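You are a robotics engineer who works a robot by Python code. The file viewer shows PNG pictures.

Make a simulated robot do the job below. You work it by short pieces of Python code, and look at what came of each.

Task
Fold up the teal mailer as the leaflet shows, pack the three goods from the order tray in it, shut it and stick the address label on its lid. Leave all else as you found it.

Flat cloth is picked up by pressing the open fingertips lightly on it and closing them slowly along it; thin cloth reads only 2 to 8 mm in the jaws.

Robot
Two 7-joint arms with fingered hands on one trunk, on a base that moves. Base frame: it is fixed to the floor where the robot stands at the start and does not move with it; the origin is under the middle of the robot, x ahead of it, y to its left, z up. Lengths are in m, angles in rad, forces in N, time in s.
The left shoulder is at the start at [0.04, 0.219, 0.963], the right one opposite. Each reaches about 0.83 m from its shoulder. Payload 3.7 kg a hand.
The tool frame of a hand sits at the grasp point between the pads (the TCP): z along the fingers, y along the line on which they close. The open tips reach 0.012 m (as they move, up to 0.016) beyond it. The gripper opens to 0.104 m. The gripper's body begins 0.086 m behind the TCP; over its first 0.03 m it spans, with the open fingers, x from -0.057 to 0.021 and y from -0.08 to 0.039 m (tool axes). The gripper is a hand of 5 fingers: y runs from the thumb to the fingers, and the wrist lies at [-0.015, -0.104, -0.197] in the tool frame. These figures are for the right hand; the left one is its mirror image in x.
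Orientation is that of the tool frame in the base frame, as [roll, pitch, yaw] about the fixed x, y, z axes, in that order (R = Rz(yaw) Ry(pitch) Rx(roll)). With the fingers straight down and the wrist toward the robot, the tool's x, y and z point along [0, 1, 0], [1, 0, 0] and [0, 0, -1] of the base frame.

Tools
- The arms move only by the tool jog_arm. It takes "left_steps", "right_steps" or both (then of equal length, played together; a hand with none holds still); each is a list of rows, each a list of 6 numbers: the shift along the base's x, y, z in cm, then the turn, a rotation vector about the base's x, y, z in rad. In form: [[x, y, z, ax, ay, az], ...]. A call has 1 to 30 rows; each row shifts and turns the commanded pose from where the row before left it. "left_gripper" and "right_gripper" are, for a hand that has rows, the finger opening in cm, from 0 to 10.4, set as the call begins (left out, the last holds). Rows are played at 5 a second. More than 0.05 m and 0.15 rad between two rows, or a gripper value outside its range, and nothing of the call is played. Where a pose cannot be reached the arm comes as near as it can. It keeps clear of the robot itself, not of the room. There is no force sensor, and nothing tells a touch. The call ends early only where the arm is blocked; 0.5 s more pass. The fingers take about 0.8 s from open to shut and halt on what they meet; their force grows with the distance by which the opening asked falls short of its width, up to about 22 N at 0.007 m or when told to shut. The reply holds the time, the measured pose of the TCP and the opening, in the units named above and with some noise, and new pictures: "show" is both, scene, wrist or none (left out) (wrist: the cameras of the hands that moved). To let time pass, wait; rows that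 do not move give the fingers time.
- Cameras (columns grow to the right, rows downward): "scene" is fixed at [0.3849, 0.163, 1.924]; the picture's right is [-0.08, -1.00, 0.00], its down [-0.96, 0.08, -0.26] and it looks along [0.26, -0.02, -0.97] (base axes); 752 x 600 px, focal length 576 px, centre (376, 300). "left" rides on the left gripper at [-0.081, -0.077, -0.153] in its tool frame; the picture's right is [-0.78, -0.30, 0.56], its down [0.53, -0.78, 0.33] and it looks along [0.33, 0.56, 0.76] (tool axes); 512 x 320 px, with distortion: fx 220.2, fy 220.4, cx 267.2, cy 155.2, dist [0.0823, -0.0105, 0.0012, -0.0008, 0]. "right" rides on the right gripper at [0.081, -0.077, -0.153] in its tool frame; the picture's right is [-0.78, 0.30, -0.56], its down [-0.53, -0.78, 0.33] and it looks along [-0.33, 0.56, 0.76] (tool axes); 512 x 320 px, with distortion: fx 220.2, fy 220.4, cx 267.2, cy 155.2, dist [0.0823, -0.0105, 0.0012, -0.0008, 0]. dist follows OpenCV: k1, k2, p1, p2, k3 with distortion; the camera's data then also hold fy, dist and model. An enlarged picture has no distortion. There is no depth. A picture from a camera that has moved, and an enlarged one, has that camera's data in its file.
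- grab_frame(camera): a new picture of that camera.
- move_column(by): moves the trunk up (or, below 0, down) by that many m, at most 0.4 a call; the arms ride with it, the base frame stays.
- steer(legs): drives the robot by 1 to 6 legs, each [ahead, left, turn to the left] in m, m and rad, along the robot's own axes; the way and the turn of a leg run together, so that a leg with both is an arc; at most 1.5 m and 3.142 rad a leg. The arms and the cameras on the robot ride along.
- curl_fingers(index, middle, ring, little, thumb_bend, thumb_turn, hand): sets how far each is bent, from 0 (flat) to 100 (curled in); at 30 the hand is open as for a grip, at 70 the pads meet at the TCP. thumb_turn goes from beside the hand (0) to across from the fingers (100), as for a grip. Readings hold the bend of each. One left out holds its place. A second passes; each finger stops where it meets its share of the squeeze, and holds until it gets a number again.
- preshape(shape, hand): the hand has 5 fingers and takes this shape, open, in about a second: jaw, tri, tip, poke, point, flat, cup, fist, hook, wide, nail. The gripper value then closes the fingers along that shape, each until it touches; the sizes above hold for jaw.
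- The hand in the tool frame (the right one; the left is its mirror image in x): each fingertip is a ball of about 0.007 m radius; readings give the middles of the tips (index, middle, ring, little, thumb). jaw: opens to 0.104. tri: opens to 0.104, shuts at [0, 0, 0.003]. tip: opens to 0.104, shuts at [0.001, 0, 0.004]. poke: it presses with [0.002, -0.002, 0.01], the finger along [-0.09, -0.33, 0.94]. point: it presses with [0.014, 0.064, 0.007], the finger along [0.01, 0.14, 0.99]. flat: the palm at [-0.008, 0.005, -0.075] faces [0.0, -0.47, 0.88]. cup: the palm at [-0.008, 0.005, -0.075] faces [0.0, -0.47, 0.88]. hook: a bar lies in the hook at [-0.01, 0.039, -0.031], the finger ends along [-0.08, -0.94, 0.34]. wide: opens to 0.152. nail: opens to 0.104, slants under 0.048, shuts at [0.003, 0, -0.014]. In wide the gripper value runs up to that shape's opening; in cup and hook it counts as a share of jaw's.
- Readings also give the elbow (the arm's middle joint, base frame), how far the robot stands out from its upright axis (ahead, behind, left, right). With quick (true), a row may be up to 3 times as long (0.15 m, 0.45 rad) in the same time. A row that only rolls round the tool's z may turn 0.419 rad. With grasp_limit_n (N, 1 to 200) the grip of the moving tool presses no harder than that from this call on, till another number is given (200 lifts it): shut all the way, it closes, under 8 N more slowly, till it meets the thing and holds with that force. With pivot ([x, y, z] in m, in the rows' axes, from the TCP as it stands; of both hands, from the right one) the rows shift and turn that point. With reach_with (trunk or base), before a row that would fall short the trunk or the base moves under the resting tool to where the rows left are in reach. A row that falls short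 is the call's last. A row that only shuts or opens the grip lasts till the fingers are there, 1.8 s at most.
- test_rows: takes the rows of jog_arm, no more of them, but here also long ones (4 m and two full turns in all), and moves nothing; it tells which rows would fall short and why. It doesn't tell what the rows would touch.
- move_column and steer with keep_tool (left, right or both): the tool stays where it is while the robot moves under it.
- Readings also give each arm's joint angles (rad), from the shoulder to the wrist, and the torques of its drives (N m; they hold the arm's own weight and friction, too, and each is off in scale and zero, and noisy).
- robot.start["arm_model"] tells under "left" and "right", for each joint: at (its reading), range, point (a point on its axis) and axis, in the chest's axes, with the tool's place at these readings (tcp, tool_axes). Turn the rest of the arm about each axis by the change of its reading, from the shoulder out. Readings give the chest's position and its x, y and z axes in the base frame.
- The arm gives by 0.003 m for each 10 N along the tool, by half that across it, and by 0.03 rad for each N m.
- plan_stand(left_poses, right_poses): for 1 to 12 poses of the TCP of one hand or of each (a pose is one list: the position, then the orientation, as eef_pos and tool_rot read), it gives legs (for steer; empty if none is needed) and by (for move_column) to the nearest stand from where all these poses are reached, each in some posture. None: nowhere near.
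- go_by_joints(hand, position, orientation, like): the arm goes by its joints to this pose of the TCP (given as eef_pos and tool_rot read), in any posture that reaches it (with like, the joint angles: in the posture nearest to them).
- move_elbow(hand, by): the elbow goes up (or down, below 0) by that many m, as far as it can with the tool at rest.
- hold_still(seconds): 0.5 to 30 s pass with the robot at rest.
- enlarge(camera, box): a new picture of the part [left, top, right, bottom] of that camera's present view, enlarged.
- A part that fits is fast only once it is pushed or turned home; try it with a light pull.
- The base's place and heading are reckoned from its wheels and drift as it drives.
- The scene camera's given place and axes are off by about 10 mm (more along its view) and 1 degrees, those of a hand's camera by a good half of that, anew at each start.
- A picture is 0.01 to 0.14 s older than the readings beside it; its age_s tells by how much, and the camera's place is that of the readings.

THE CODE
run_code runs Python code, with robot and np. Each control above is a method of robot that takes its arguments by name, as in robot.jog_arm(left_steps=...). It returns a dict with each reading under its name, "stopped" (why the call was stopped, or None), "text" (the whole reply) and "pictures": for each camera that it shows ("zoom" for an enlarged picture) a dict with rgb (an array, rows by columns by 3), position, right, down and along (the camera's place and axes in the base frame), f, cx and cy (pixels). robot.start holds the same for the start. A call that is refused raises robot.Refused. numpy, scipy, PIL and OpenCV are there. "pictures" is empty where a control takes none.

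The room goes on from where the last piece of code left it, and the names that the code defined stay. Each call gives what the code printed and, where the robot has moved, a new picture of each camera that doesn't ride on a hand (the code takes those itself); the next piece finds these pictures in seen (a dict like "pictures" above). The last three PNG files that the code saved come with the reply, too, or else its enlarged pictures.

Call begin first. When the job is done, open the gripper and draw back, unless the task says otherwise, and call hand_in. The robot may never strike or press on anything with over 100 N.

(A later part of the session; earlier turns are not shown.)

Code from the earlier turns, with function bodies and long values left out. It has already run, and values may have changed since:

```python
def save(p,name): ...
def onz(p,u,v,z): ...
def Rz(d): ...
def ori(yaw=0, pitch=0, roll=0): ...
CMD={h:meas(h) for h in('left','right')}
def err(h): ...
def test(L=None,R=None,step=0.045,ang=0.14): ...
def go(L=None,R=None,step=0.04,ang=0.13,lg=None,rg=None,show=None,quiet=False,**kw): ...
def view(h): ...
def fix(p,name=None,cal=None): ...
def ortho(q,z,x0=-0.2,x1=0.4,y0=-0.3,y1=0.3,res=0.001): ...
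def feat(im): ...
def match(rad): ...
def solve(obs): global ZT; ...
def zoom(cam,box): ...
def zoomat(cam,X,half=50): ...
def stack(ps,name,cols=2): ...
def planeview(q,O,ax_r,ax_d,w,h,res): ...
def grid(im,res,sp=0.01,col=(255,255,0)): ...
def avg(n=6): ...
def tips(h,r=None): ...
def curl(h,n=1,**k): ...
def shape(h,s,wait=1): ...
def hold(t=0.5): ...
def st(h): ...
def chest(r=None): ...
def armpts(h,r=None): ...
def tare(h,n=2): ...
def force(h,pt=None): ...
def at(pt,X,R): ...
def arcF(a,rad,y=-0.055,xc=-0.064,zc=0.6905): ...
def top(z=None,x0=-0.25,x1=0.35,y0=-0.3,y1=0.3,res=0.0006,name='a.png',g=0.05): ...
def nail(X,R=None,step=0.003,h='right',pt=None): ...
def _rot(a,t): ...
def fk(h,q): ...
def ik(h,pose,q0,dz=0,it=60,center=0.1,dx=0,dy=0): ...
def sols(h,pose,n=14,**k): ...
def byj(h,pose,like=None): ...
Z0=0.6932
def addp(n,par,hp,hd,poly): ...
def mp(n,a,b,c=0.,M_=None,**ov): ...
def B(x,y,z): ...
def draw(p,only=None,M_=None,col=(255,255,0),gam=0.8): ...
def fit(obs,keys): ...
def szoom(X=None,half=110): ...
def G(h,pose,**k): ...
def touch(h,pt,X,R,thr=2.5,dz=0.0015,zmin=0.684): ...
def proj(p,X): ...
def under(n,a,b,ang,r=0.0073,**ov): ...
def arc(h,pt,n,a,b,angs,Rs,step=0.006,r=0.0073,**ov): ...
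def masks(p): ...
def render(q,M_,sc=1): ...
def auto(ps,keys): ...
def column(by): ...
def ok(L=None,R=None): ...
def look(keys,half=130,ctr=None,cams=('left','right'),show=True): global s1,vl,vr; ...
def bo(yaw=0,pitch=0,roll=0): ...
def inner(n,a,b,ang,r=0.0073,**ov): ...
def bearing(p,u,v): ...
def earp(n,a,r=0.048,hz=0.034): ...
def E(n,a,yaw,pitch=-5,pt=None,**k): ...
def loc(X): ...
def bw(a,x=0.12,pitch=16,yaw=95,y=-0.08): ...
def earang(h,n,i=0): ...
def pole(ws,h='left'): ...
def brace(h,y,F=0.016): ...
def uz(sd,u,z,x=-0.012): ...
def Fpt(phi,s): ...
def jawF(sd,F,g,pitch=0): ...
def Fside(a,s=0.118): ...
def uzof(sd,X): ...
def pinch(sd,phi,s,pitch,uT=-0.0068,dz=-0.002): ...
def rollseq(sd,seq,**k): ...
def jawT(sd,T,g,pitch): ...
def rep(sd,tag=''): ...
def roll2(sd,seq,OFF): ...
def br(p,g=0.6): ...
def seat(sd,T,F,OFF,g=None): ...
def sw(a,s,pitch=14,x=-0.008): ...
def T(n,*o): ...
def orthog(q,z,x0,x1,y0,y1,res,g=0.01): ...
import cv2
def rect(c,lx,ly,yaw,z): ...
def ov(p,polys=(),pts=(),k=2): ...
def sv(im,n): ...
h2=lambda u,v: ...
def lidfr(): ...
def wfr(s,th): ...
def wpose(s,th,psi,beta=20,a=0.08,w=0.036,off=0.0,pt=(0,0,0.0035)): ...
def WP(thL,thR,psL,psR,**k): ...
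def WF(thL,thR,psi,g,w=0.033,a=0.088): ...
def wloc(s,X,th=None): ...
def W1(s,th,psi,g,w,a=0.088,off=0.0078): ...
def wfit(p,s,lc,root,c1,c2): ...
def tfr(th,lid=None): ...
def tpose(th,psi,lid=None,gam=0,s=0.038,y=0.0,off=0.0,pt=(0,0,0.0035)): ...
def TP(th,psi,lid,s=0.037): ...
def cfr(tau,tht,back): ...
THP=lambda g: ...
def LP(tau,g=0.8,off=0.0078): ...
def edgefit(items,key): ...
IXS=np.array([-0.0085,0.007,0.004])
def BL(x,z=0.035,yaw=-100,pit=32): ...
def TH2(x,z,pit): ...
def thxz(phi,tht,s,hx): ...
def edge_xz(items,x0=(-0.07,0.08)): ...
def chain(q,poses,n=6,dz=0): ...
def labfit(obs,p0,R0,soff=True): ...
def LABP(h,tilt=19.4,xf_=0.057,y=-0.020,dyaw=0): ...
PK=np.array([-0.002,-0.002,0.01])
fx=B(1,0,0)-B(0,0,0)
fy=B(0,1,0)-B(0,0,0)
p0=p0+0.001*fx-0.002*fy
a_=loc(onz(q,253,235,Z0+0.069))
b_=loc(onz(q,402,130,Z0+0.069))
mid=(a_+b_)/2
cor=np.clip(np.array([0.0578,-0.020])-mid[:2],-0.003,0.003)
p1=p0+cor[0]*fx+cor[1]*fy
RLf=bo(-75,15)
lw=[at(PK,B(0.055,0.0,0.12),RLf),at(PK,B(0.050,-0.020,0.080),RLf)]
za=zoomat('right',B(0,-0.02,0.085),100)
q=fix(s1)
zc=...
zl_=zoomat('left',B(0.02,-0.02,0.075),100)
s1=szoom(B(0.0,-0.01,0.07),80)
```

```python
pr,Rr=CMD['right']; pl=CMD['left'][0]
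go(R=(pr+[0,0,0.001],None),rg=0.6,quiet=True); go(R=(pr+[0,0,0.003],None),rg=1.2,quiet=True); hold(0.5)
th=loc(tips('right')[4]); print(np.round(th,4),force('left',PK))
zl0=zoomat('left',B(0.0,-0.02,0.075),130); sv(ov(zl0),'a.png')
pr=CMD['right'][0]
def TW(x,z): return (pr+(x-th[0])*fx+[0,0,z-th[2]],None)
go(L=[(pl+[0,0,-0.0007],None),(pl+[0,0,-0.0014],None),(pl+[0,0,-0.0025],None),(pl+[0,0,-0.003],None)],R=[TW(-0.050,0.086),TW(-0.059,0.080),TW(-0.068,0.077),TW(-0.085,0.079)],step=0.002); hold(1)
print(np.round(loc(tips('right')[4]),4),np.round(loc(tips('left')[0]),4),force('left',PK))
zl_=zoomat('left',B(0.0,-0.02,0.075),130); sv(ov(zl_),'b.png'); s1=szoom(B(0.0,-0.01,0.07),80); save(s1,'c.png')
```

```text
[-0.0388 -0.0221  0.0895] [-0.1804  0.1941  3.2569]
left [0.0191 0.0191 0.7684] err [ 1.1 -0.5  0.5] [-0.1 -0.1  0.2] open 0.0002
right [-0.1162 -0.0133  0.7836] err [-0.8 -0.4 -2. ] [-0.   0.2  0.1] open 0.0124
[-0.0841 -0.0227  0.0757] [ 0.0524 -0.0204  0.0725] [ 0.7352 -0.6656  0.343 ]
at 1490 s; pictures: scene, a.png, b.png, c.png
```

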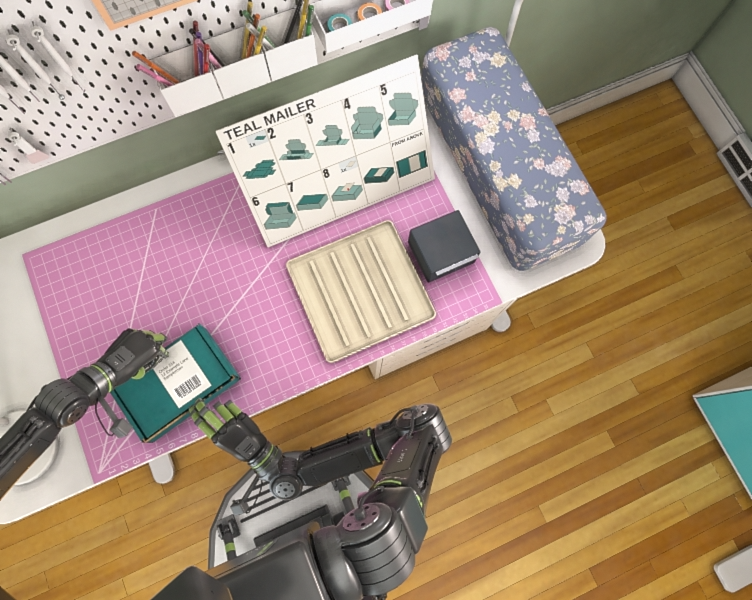

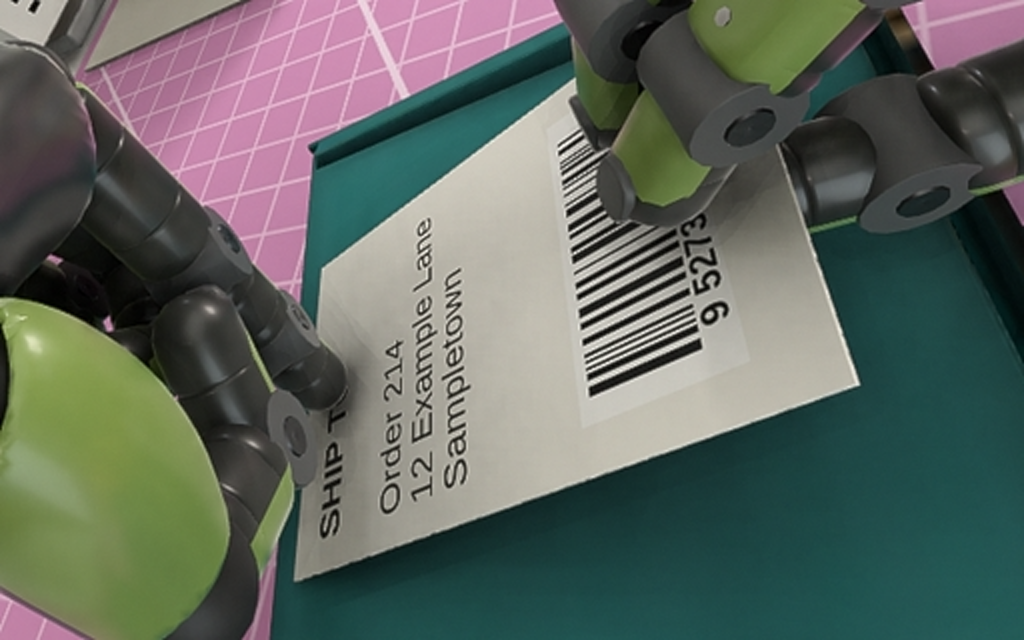

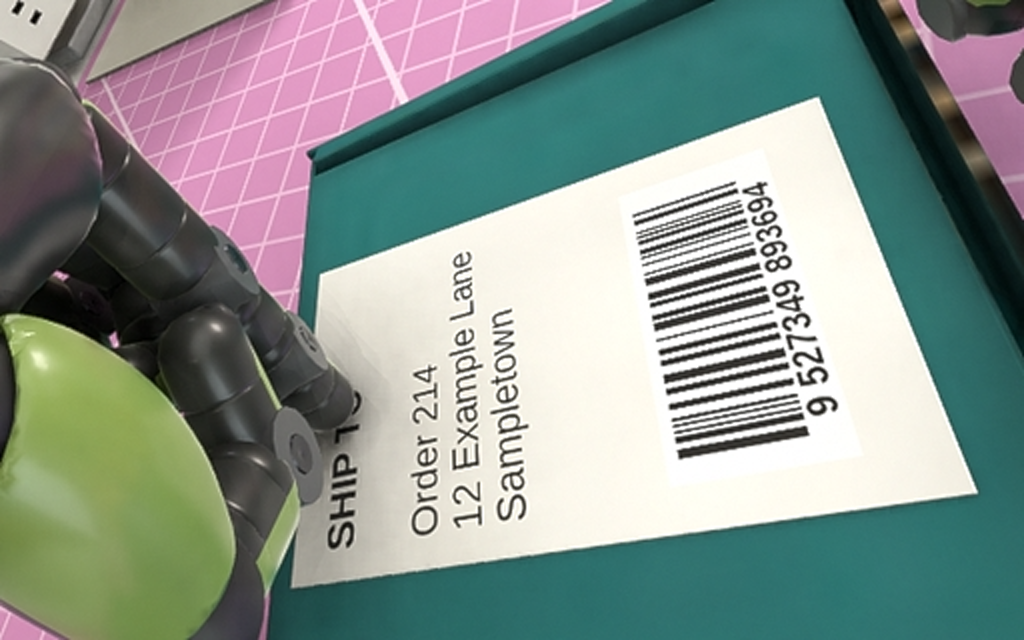

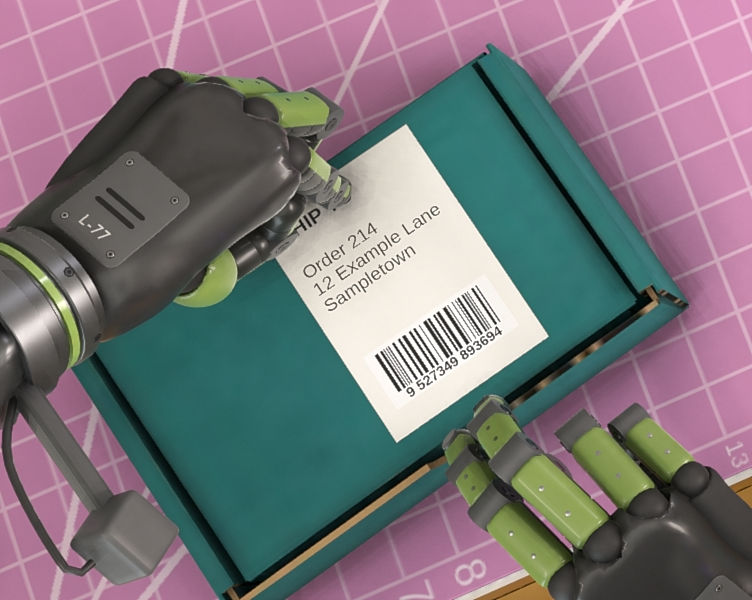

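```python
pr,Rr=CMD['right']
ws=[(pr+[0,0,0.045],None),((-0.05,-0.16,0.85),ori(22,70)),((-0.03,-0.27,0.86),ori(25,55))]
ok(R=ws); go(R=ws,step=0.02,grasp_limit_n=200)
def press(x,y,Ft=7.0,t=1.2):
    z=0.0647-(0.066-x)*0.03
    go(L=at(PK,B(x,y,z+0.010),RLf),step=0.015,quiet=True); go(L=at(PK,B(x,y,z+0.003),RLf),step=0.004,quiet=True); tare('left')
    zc=z+0.0005; log=[]
    while zc>z-0.009:
        zc-=0.0015; go(L=at(PK,B(x,y,zc),RLf),quiet=True); F=force('left',PK); log.append((round(float(loc(tips('left')[0])[2]),4),round(float(F[2]),1)))
        if F[2]>Ft: break
    hold(t); print((x,y),log,round(float(force('left',PK)[2]),1))
    go(L=at(PK,B(x,y,z+0.010),RLf),step=0.005,quiet=True)
go(L=at(PK,B(0.0515,-0.020,0.076),RLf),step=0.004,quiet=True)
press(0.002,-0.021)
zl_=zoomat('left',B(0.0,-0.02,0.065),130); sv(ov(zl_),'b.png'); s1=szoom(B(0.0,-0.01,0.07),80); save(s1,'c.png')
```

```text
every row is in reach
right [-0.0297 -0.27    0.8582] err [ 0.3  0.  -1.8] [ 0.1  0.1 -0. ] open 0.0124
(0.002, -0.021) [(0.0708, 1.2), (0.0696, 3.8), (0.0698, 6.4), (0.07, 7.2)] 8.4
at 1505 s; pictures: scene, b.png, c.png
```

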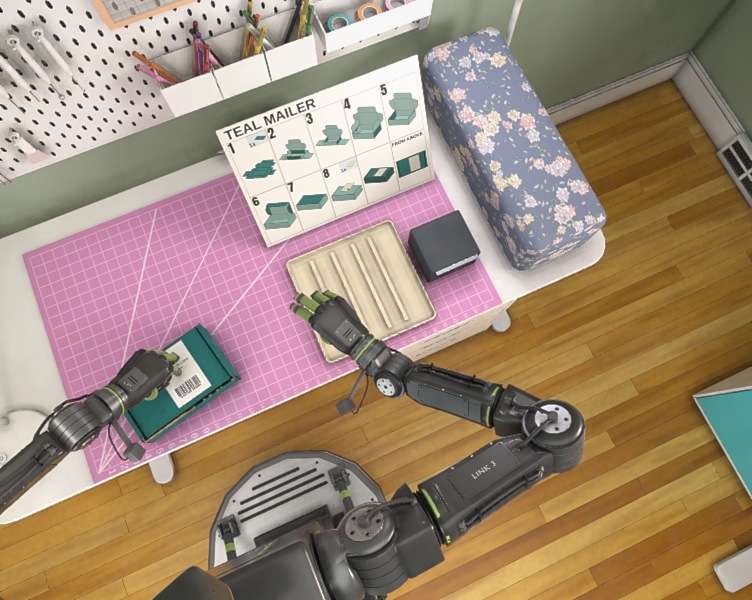

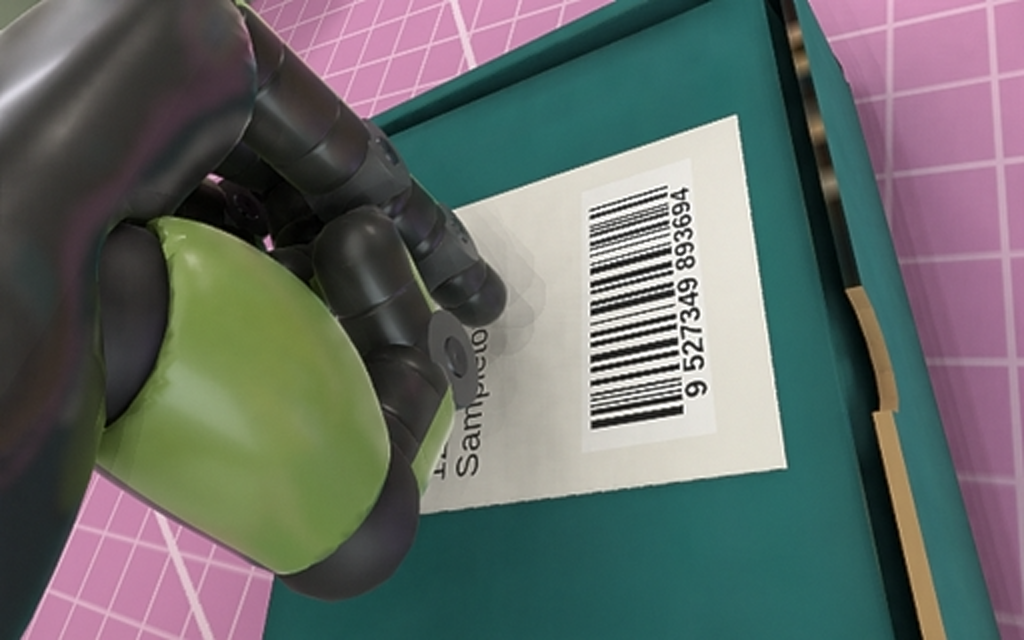

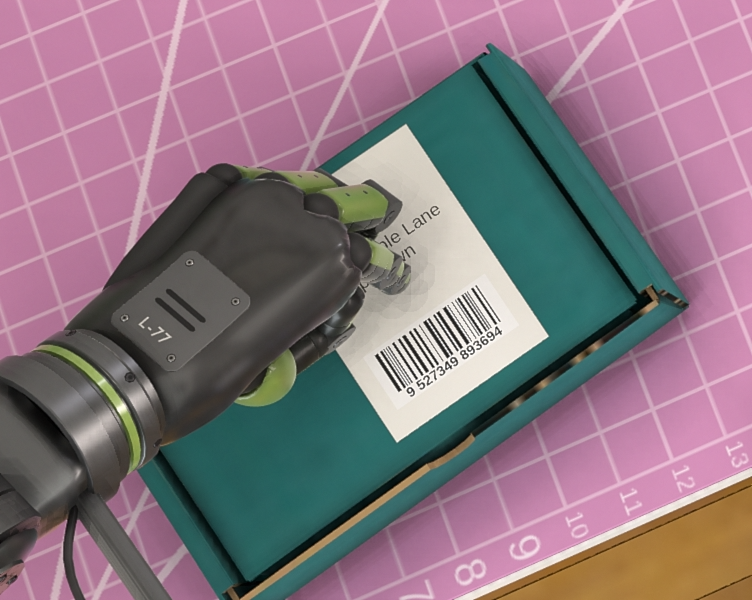

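```python
pts_=[(0.047,-0.047),(0.047,-0.021),(0.047,0.005),(0.002,0.005),(-0.042,0.005),(-0.042,-0.021),(-0.042,-0.047),(0.002,-0.047)]
w_=[at(PK,B(x,y,0.07),RLf) for x,y in pts_]; pole(w_); ok(L=w_)
for x,y in pts_: press(x,y,Ft=6.0,t=1.0)
zl_=zoomat('left',B(0.0,-0.02,0.065),150); sv(ov(zl_),'b.png'); s1=szoom(B(0.0,-0.01,0.07),80); save(s1,'c.png')
```

```text
pole dist, joint margin, ik err [(0.173, 0.79, 0.0), (0.171, 0.75, 0.0), (0.169, 0.72, 0.0), (0.196, 0.54, 0.0), (0.223, 0.39, 0.0), (0.218, 0.42, 0.0), (0.212, 0.46, 0.0), (0.193, 0.62, 0.0)]
every row is in reach
(0.047, -0.047) [(0.0712, 4.2), (0.0712, 4.9), (0.0733, 5.8), (0.0722, 8.9)] 9.6
(0.047, -0.021) [(0.0715, 2.8), (0.0714, 4.1), (0.0703, 5.6), (0.071, 8.2)] 8.5
(0.047, 0.005) [(0.0714, 3.6), (0.0711, 3.9), (0.071, 5.9), (0.0706, 7.4)] 7.7
(0.002, 0.005) [(0.071, 2.3), (0.071, 3.8), (0.0704, 6.9)] 6.8
(-0.042, 0.005) [(0.0699, 0.3), (0.0698, 1.9), (0.0695, 5.9), (0.0695, 7.9)] 8.2
(-0.042, -0.021) [(0.068, 0.5), (0.0684, 2.0), (0.0683, 5.4), (0.0678, 8.6)] 8.5
(-0.042, -0.047) [(0.0702, 1.6), (0.0692, 4.7), (0.069, 5.2), (0.0687, 8.4)] 8.0
(0.002, -0.047) [(0.0699, 1.4), (0.071, 4.0), (0.0708, 6.7)] 5.4
at 1560 s; pictures: scene, b.png, c.png
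```

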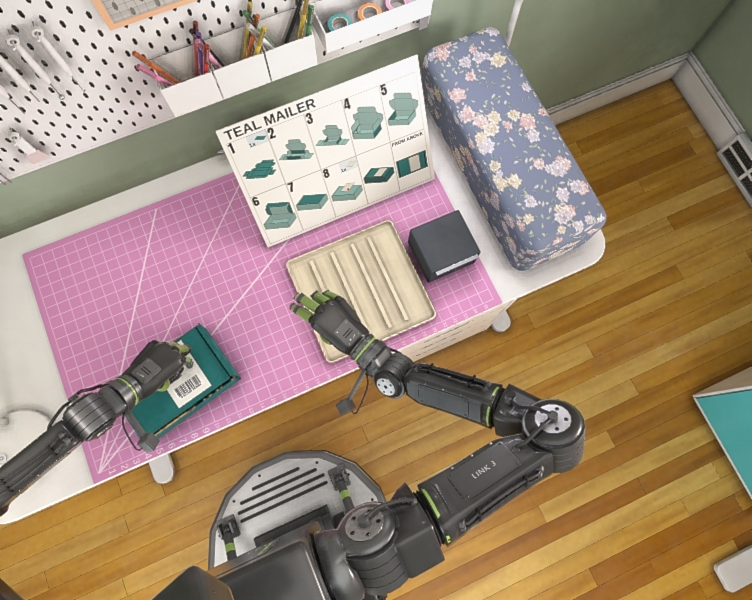

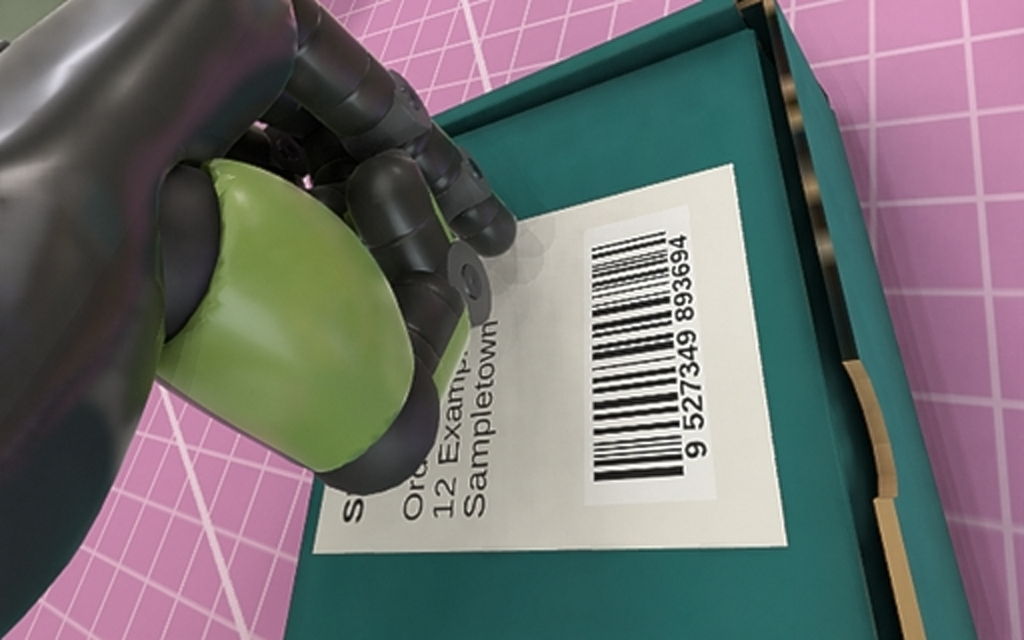

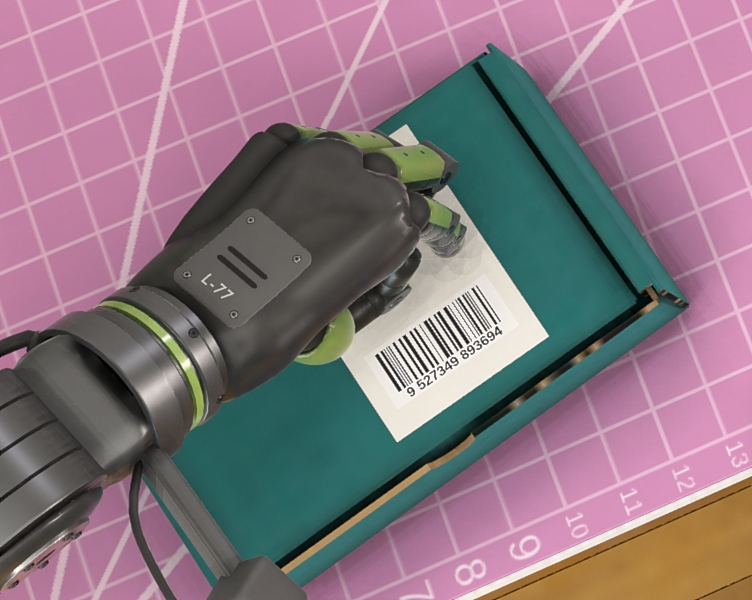

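```python
s_a=szoom(B(0.0,-0.01,0.07),80)
go(L=at(PK,B(0.002,-0.026,0.072),RLf),step=0.01,quiet=True); go(L=at(PK,B(0.002,-0.026,0.066),RLf),step=0.004,quiet=True); tare('left')
go(L=at(PK,B(0.002,-0.026,0.0605),RLf),step=0.002,quiet=True); print(np.round(force('left',PK),1))
go(L=at(PK,B(0.002,-0.014,0.0605),RLf),step=0.002,quiet=True); print(np.round(force('left',PK),1),np.round(loc(tips('left')[0]),4))
go(L=at(PK,B(0.002,-0.014,0.075),RLf),step=0.004,quiet=True)
lw=[at(PK,B(0.0,0.0,0.13),RLf),(np.array([-0.10,0.17,0.87]),ori(-55,10))]; pole(lw); ok(L=lw); go(L=lw,step=0.025); hold(0.5)
s_b=zoom('scene',[95,318,255,446]); s1=szoom(B(0.0,-0.01,0.07),80); save(s1,'c.png')
sv(np.clip(128+(s1['rgb'].astype(int)-s_a['rgb'].astype(int)),0,255).astype(np.uint8),'b.png'); save(s_b,'a.png')
```

```text
[-0.1 -0.4  2.7]
[ 0.9 -1.5  3. ] [ 0.0023 -0.0156  0.0706]
pole dist, joint margin, ik err [(0.195, 0.48, 0.0), (0.21, 0.23, 0.0)]
every row is in reach
left [-0.099   0.1701  0.8698] err [ 1.   0.1 -0.2] [-0.2 -0.1  0.2] open 0.0002
at 1570 s; pictures: scene, c.png, b.png, a.png
```

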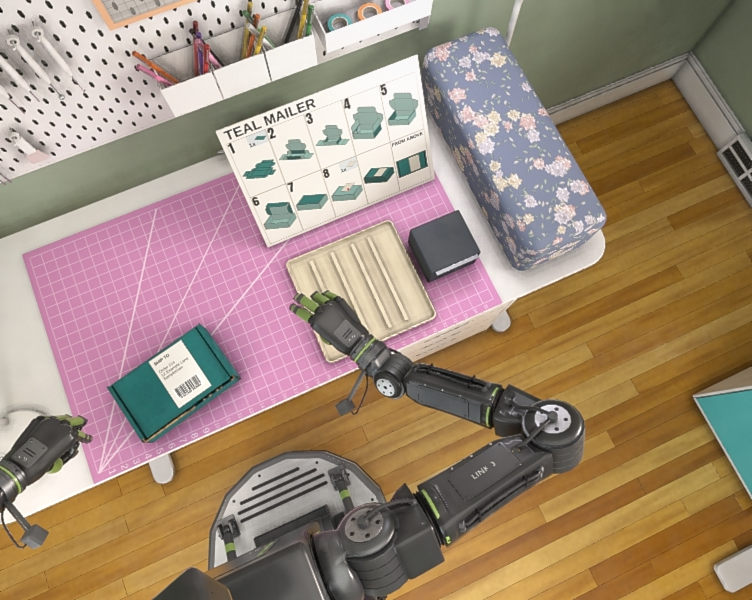

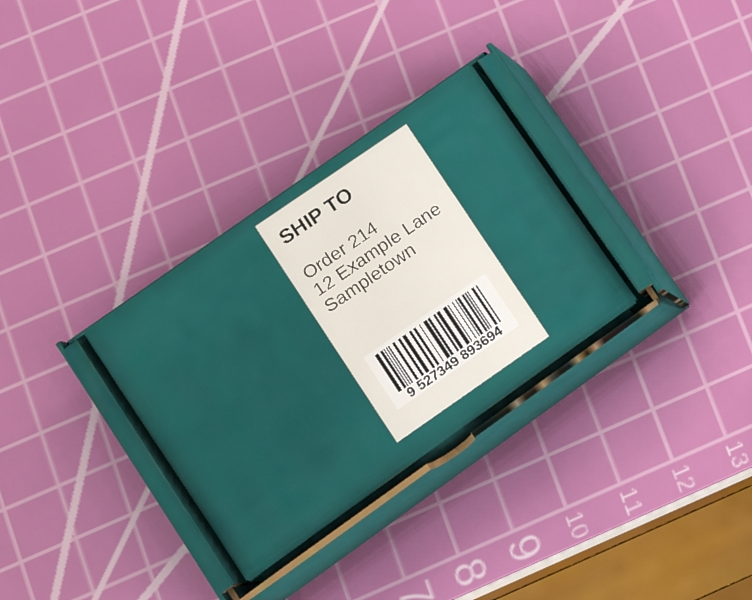

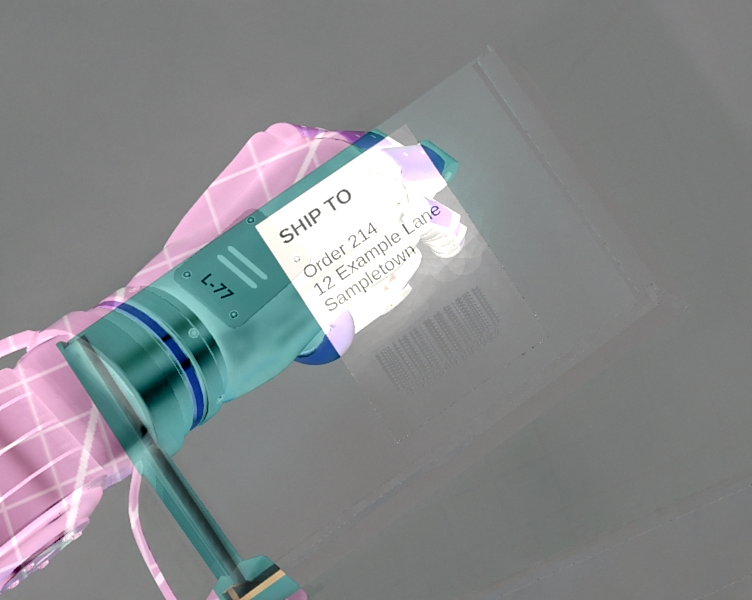

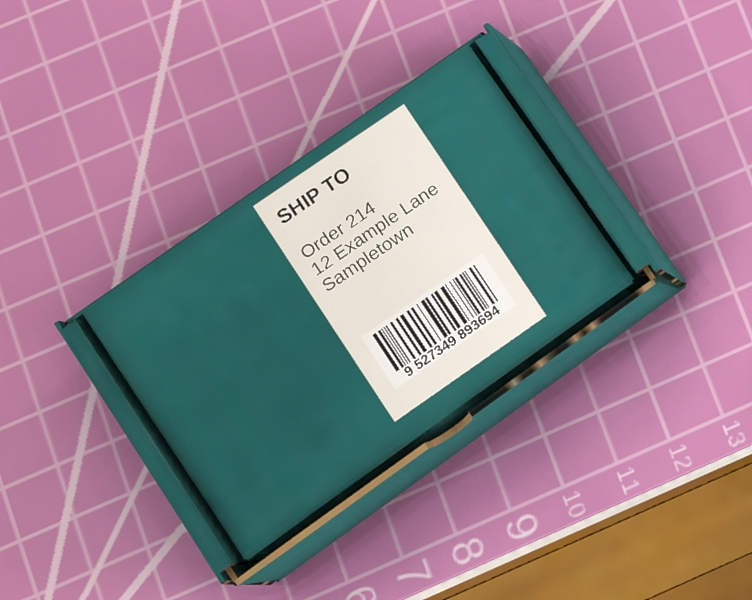

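```python
src=np.float32([[89,312],[471,43],[635,279],[244,561]]); dst=np.float32([[0.065,0.0965],[0.065,-0.0965],[-0.065,-0.0965],[-0.065,0.0965]])
lab=cv2.perspectiveTransform(np.float32([[[253,205],[404,104],[546,316],[394,422]]]),cv2.getPerspectiveTransform(src,dst))[0]
print(np.round(lab,4),'centre',np.round(lab.mean(0),4),'turn',np.degrees(np.arctan2(*((lab[0]+lab[1]-lab[2]-lab[3])[::-1]))))
vl=view('left'); zf=zoomat('left',B(-0.02,0.03,0.05),90); sv(ov(zf),'c.png')
shape('left','jaw',0); shape('right','jaw',1)
column(0.12)
Lp=(np.array([-0.15,0.17,0.90]),ori(-45,10)); Rp=(np.array([-0.12,-0.22,0.90]),ori(35,25))
t=test(L=Lp,R=Rp)
if 'every row is in reach' in t['text']: go(L=Lp,R=Rp,step=0.03,lg=10.4,rg=10.4)
hold(5)
now=robot.grab_frame(camera='scene')['pictures']['scene']['rgb']; st=robot.start['pictures']['scene']['rgb']
sv(np.hstack([st,now]),'a.png'); sv(cv2.resize(np.clip(128+(now.astype(int)-st.astype(int)),0,255).astype(np.uint8),None,fx=1.5,fy=1.5),'b.png')
```

```text
[[ 0.0618  0.0164]
 [ 0.0598 -0.0589]
 [-0.0553 -0.0581]
 [-0.0541  0.0166]] centre [ 0.003 -0.021] turn -0.23542897
left jaw [32.0, 33.0, 37.0, 41.0, 36.0, 98.0] [[-0.0054, 0.0563, 0.0032], [0.0102, 0.0551, 0.0048], [0.0262, 0.0514, 0.0012], [0.0429, 0.0461, -0.0135], [0.0003, -0.0568, 0.0025]]
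right jaw [31.0, 30.0, 30.0, 30.0, 30.0, 97.0] [[0.0055, 0.0562, 0.0035], [-0.0103, 0.0586, 0.0037], [-0.0271, 0.0599, 0.0003], [-0.043, 0.057, -0.0184], [0.0005, -0.0599, 0.0015]]
None [0.1421, 0.3564, 1.1669] [array([ 1.9, -0. ,  0.3]), array([-0.5,  0.1, -2.2])] [1.267, 1.302, -1.693, 2.182, 1.288, -0.457, -0.04] [0.621, 1.271, -1.506, 1.895, 1.506, 0.794, -0.433]
every row is in reach
left [-0.1497  0.1703  0.9001] err [0.3 0.3 0.1] [-0.  -0.1  0.3] open 0.101
right [-0.1214 -0.2206  0.8976] err [-1.4 -0.6 -2.4] [ 0.1 -0.2  0.1] open 0.1025
at 1584 s; pictures: scene, c.png, a.png, b.png
```

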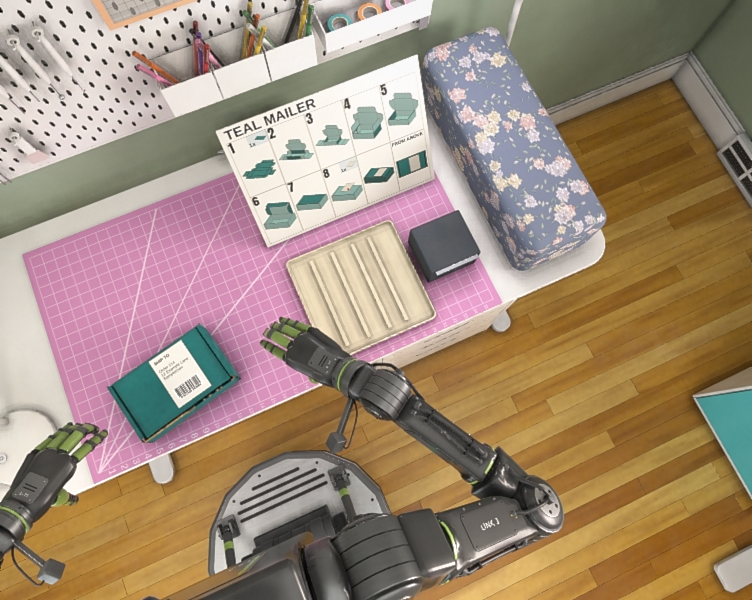

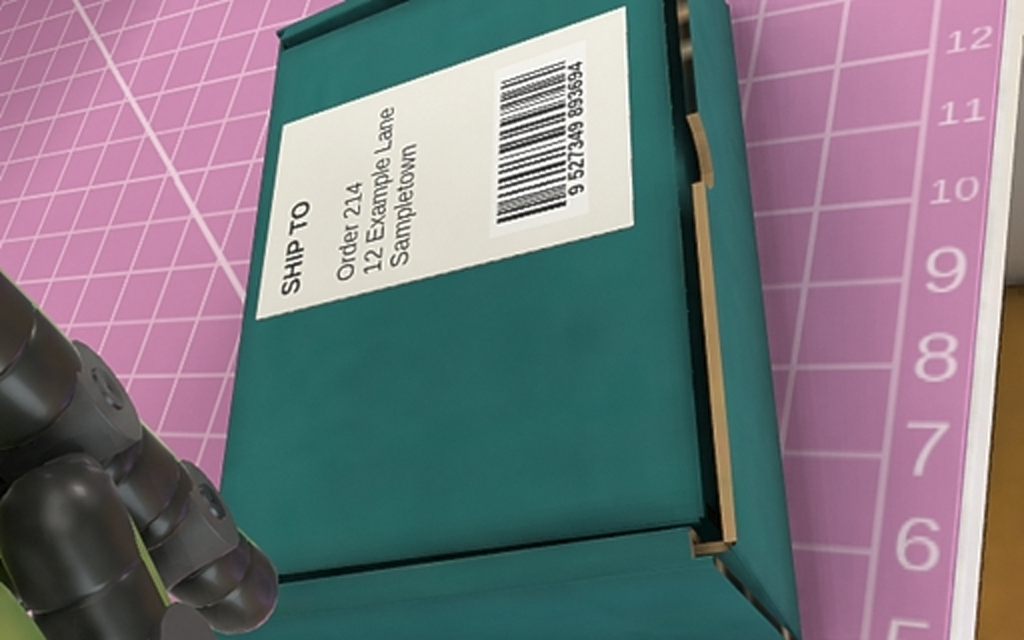

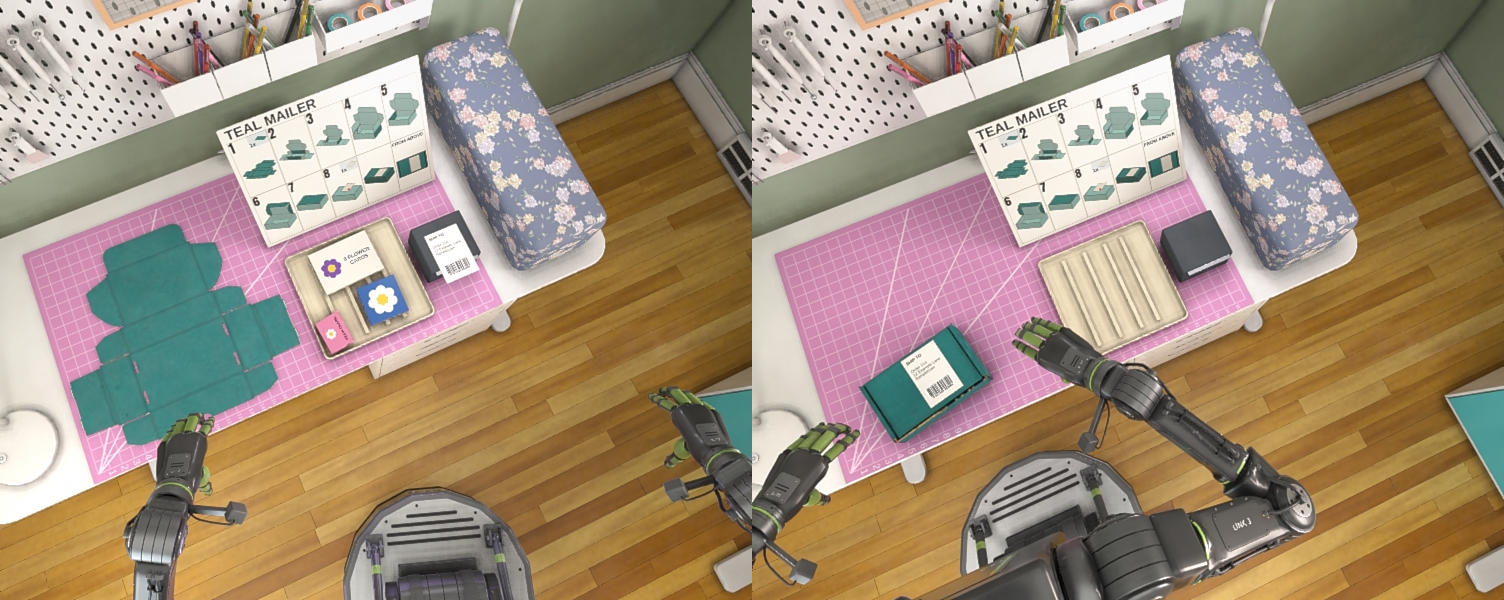

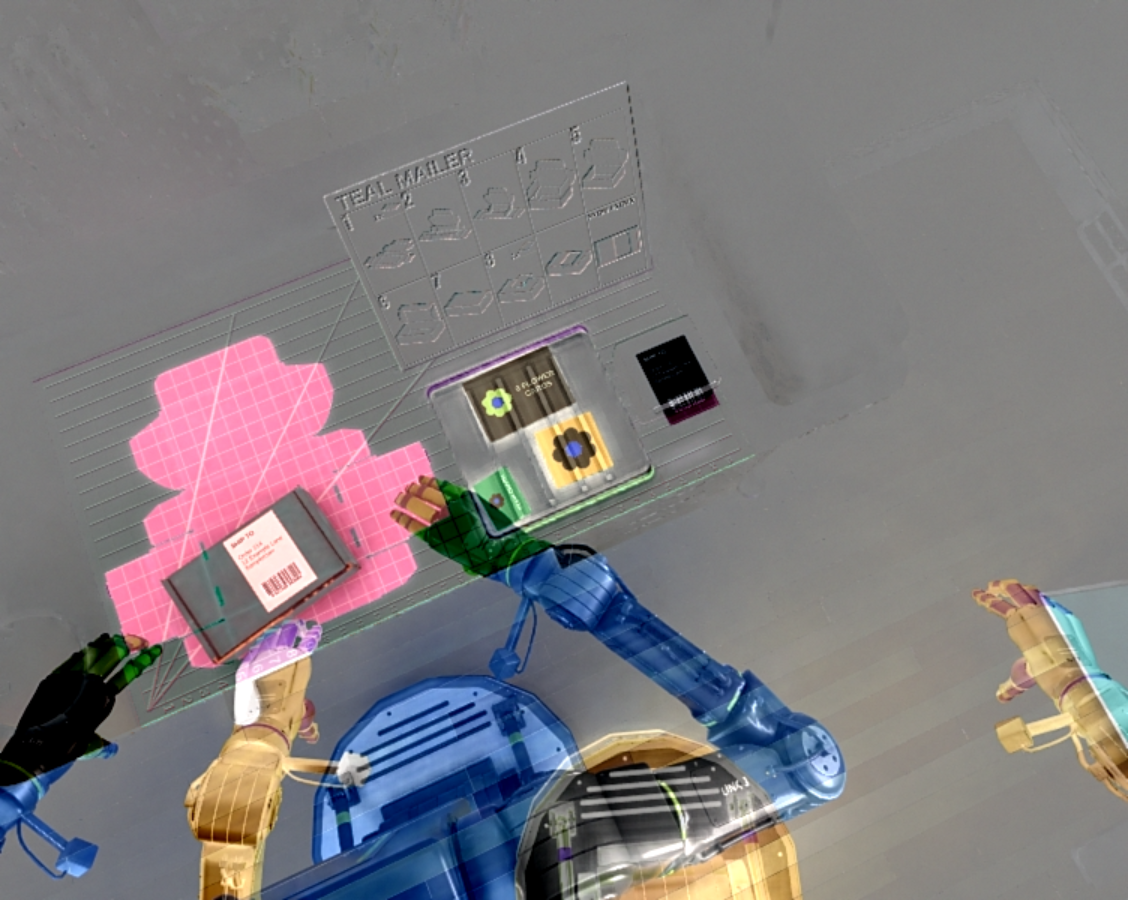

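```python
zs=zoom('scene',[122,412,172,452]); zs2=zoom('scene',[205,355,255,395]); save(zs,'a.png'); save(zs2,'b.png')
zl_=zoomat('left',B(-0.03,0.085,0.05),60); sv(ov(zl_),'c.png')
```

```text
at 1584 s; pictures: a.png, b.png, c.png
```

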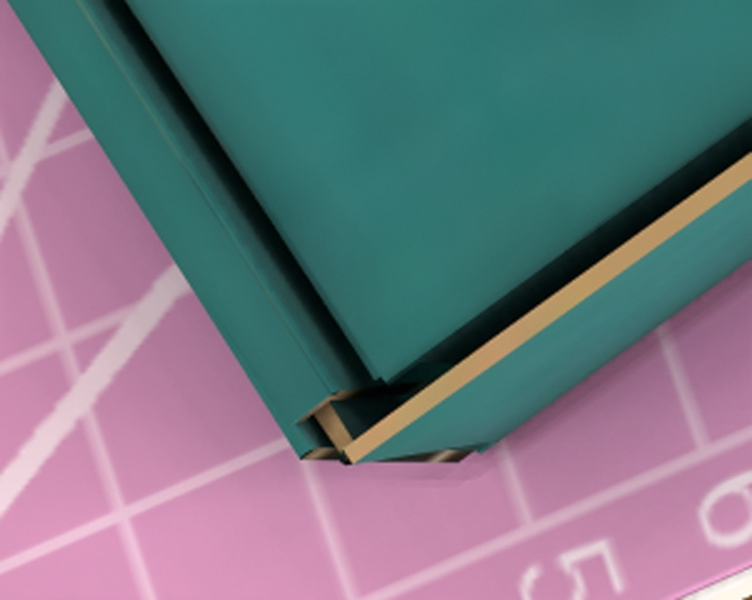

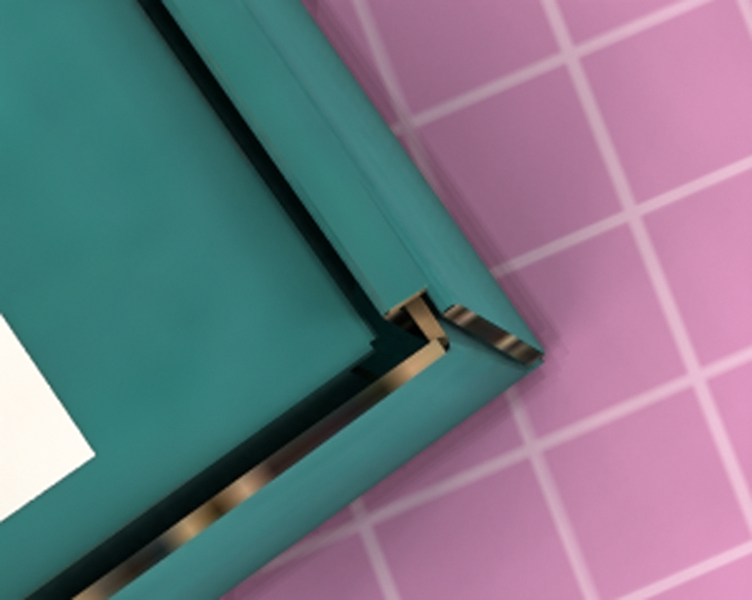

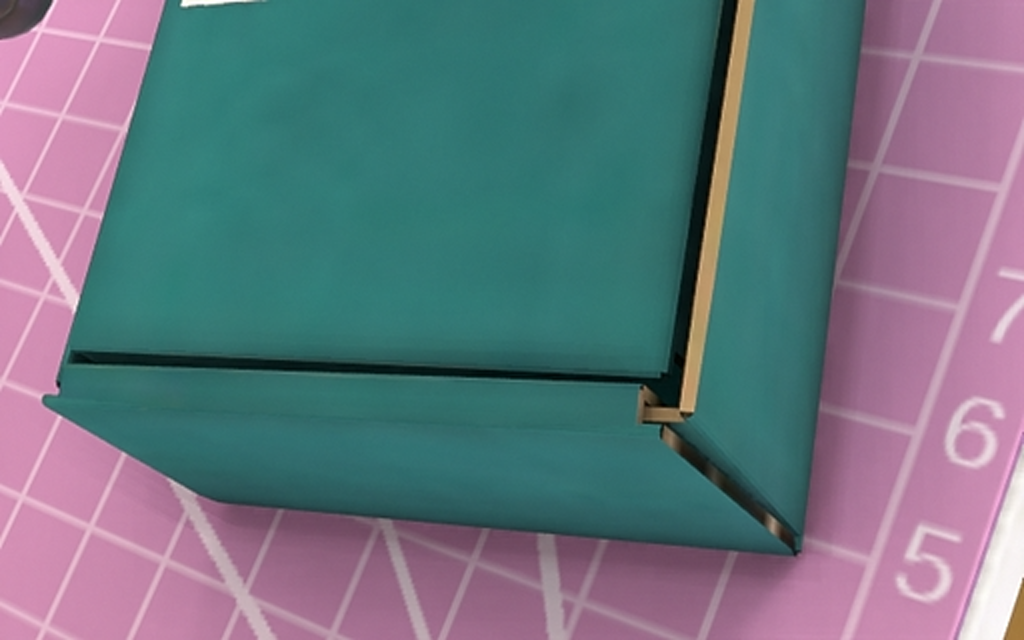

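```python
column(-0.06)
shape('left','tri',0.5)
MT=np.array([-0.011,0.007,0.004])
def FR_(x,z=0.051,y=-0.028): return at(MT,B(x,y,z),bo(8,55))
lw=[(np.array([-0.11,0.16,0.88]),ori(-55,10)),at(IXS,B(0.0,0.0,0.19),bo(-85,22)),at(IXS,B(0.082,-0.015,0.12),bo(-100,30)),BL(0.088,z=0.05),BL(0.082,z=0.024)]
rw=[((-0.10,-0.12,0.86),ori(25,45)),FR_(-0.10,0.12),FR_(-0.095,0.06),FR_(-0.087)]
pole(lw); ok(L=lw); ok(R=rw+[FR_(-0.068)])
go(L=lw[0],lg=0,quiet=True); hold(0.7); go(L=lw[1:],step=0.02)
go(R=rw[0],rg=0,quiet=True); hold(0.7); go(R=rw[1:],step=0.015); hold(0.5)
print(np.round([loc(t) for t in tips('left')[[0,1,4]]],4)); print(np.round([loc(t) for t in tips('right')],4))
s1=szoom(B(0.0,0,0.05),100); stack([draw(s1)],'c.png',1)
```

```text
None [0.1402, 0.3555, 1.1336] [array([0.5, 0.3, 0.3]), array([-1.4, -0. , -2.1])] [1.311, 1.478, -1.576, 2.51, 1.005, -0.658, 0.459] [-0.325, 0.885, 0.176, 2.466, 0.997, -0.845, -0.019]
left tri [31.0, 30.0, 94.0, 96.0, 30.0, 97.0] [[-0.0081, 0.0595, 0.0027], [0.0092, 0.0592, 0.0048], [0.0245, -0.0071, -0.0535], [0.0363, -0.0089, -0.0605], [0.0007, -0.0599, 0.001]]
pole dist, joint margin, ik err [(0.224, 0.23, 0.0), (0.176, 0.63, 0.0), (0.117, 0.57, 0.0), (0.113, 0.57, 0.0), (0.12, 0.62, 0.0)]
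every row is in reach
every row is in reach
left [0.0506 0.0508 0.7176] err [ 0.5 -1.9  0.7] [0.  0.1 0.1] open 0.0
right [-0.1298 -0.0134  0.7396] err [-2.  -1.9 -1.2] [-0.1 -0.   0.1] open 0.0
[[0.0853 0.0025 0.0227]
 [0.1012 0.0035 0.0225]
 [0.0919 0.008  0.021 ]]
[[-0.0927 -0.01    0.0494]
 [-0.0927 -0.0289  0.0452]
 [-0.0914 -0.0472  0.0492]
 [-0.0754 -0.0587  0.1023]
 [-0.0978 -0.0196  0.0454]]
at 1602 s; pictures: scene, c.png
```

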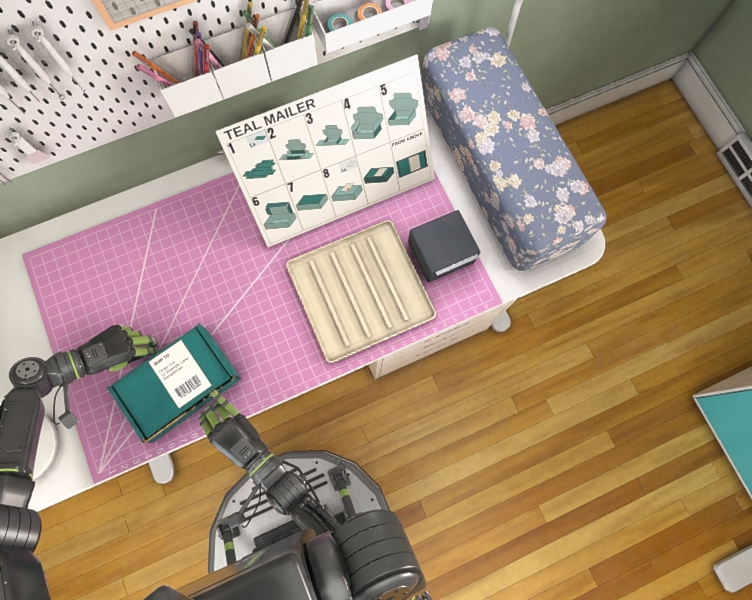

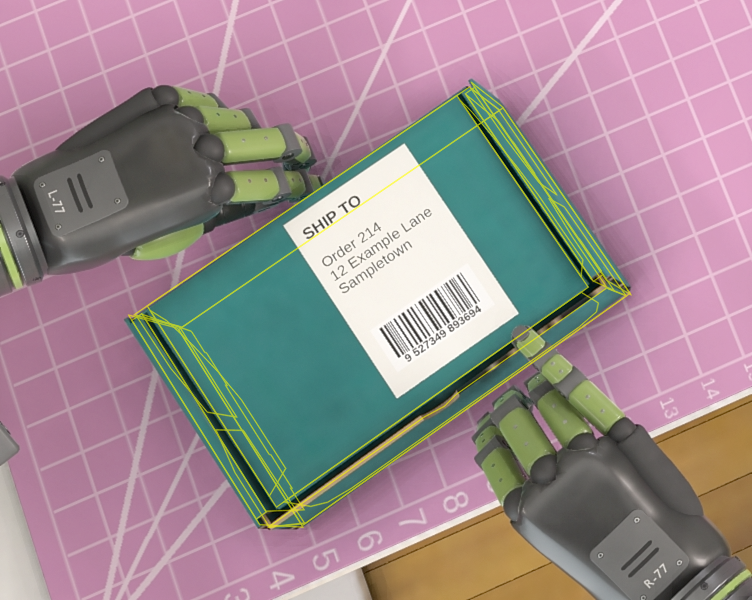

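```python
go(L=at(IXS,B(0.080,-0.014,0.024),bo(-100,32)),R=FR_(-0.083,0.053,-0.013),step=0.004,quiet=True)
go(L=at(IXS,B(0.0735,-0.014,0.024),bo(-100,32)),step=0.002,quiet=True); hold(0.5); tare('right'); tare('left')
print(np.round(loc(tips('left')[0]),4))
for x in (-0.078,-0.075,-0.072,-0.069,-0.067,-0.065):
    go(R=FR_(x,0.053,-0.013),step=0.002,quiet=True); Fr=force('right'); Fl=force('left'); t=[loc(a) for a in tips('right')[:3]]
    print(x,np.round([a[0] for a in t],4),np.round(loc(tips('left')[0])[0],4),np.round(Fr,1),np.round(Fl,1))
    if max(-Fr@fx,Fl@fx)>3.5: break
hold(1)
save(zoom('scene',[122,412,172,452]),'a.png'); s1=szoom(B(0.0,0,0.05),100); save(s1,'c.png')
```

```text
[ 0.0775 -0.013   0.0243]
-0.078 [-0.0821 -0.0825 -0.0824] 0.0775 [-0.9 -0.5  0.1] [-0.2 -0.1 -0. ]
-0.075 [-0.08   -0.0804 -0.0803] 0.0775 [-2.9 -1.5  0.5] [-0.1 -0.2 -0.1]
-0.072 [-0.0773 -0.078  -0.0776] 0.0775 [-3.6 -1.1  1.3] [0.2 0.1 0.1]
at 1611 s; pictures: scene, a.png, c.png
```

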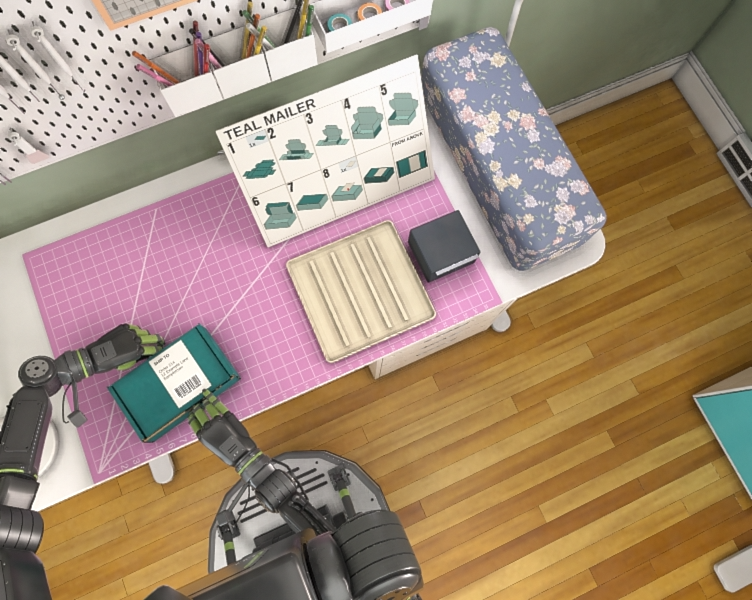

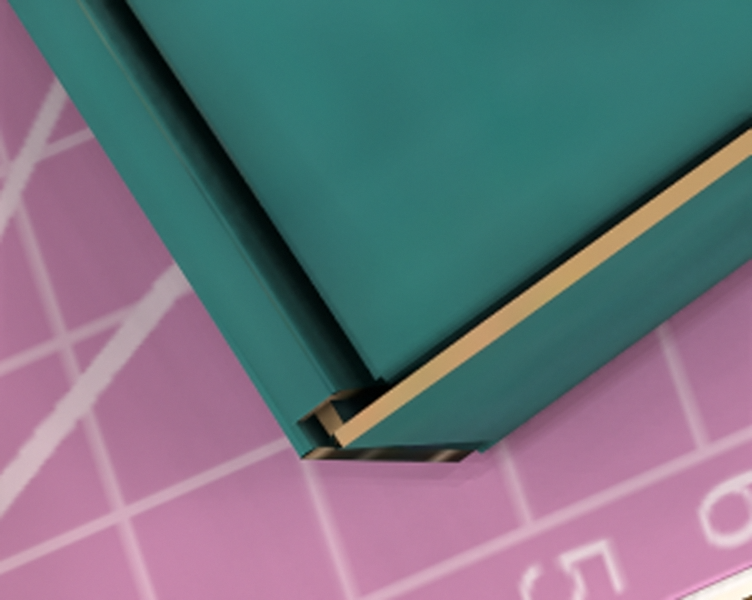

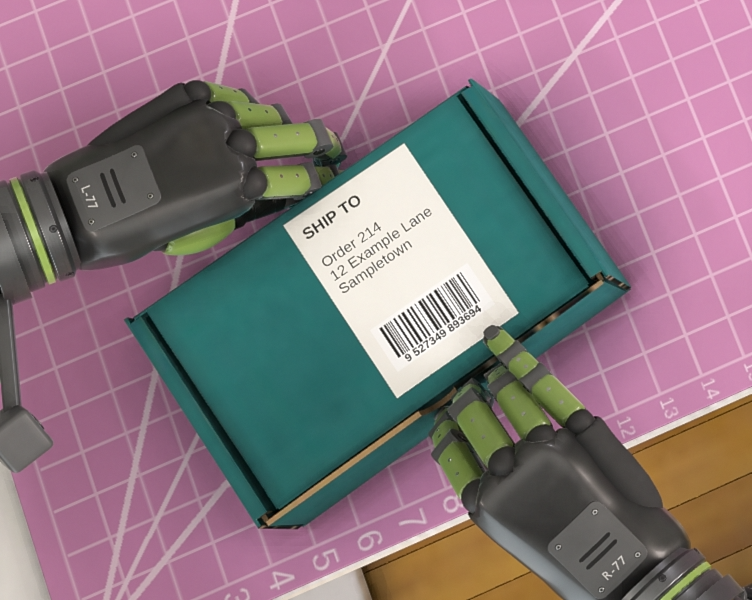

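```python
go(R=FR_(-0.070,0.053,-0.013),step=0.002,quiet=True); hold(8); print(np.round(force('right'),1),np.round(force('left'),1))
save(zoom('scene',[122,412,172,452]),'b.png')
go(R=FR_(-0.087,0.055,-0.013),L=at(IXS,B(0.086,-0.014,0.026),bo(-100,32)),step=0.003,quiet=True); hold(4)
save(zoom('scene',[122,412,172,452]),'a.png'); s1=szoom(B(0.0,0,0.05),100); save(s1,'c.png')
```

```text
[-2.1 -1.1  0.2] [0.4 0.5 0.1]
at 1625 s; pictures: scene, b.png, a.png, c.png
```

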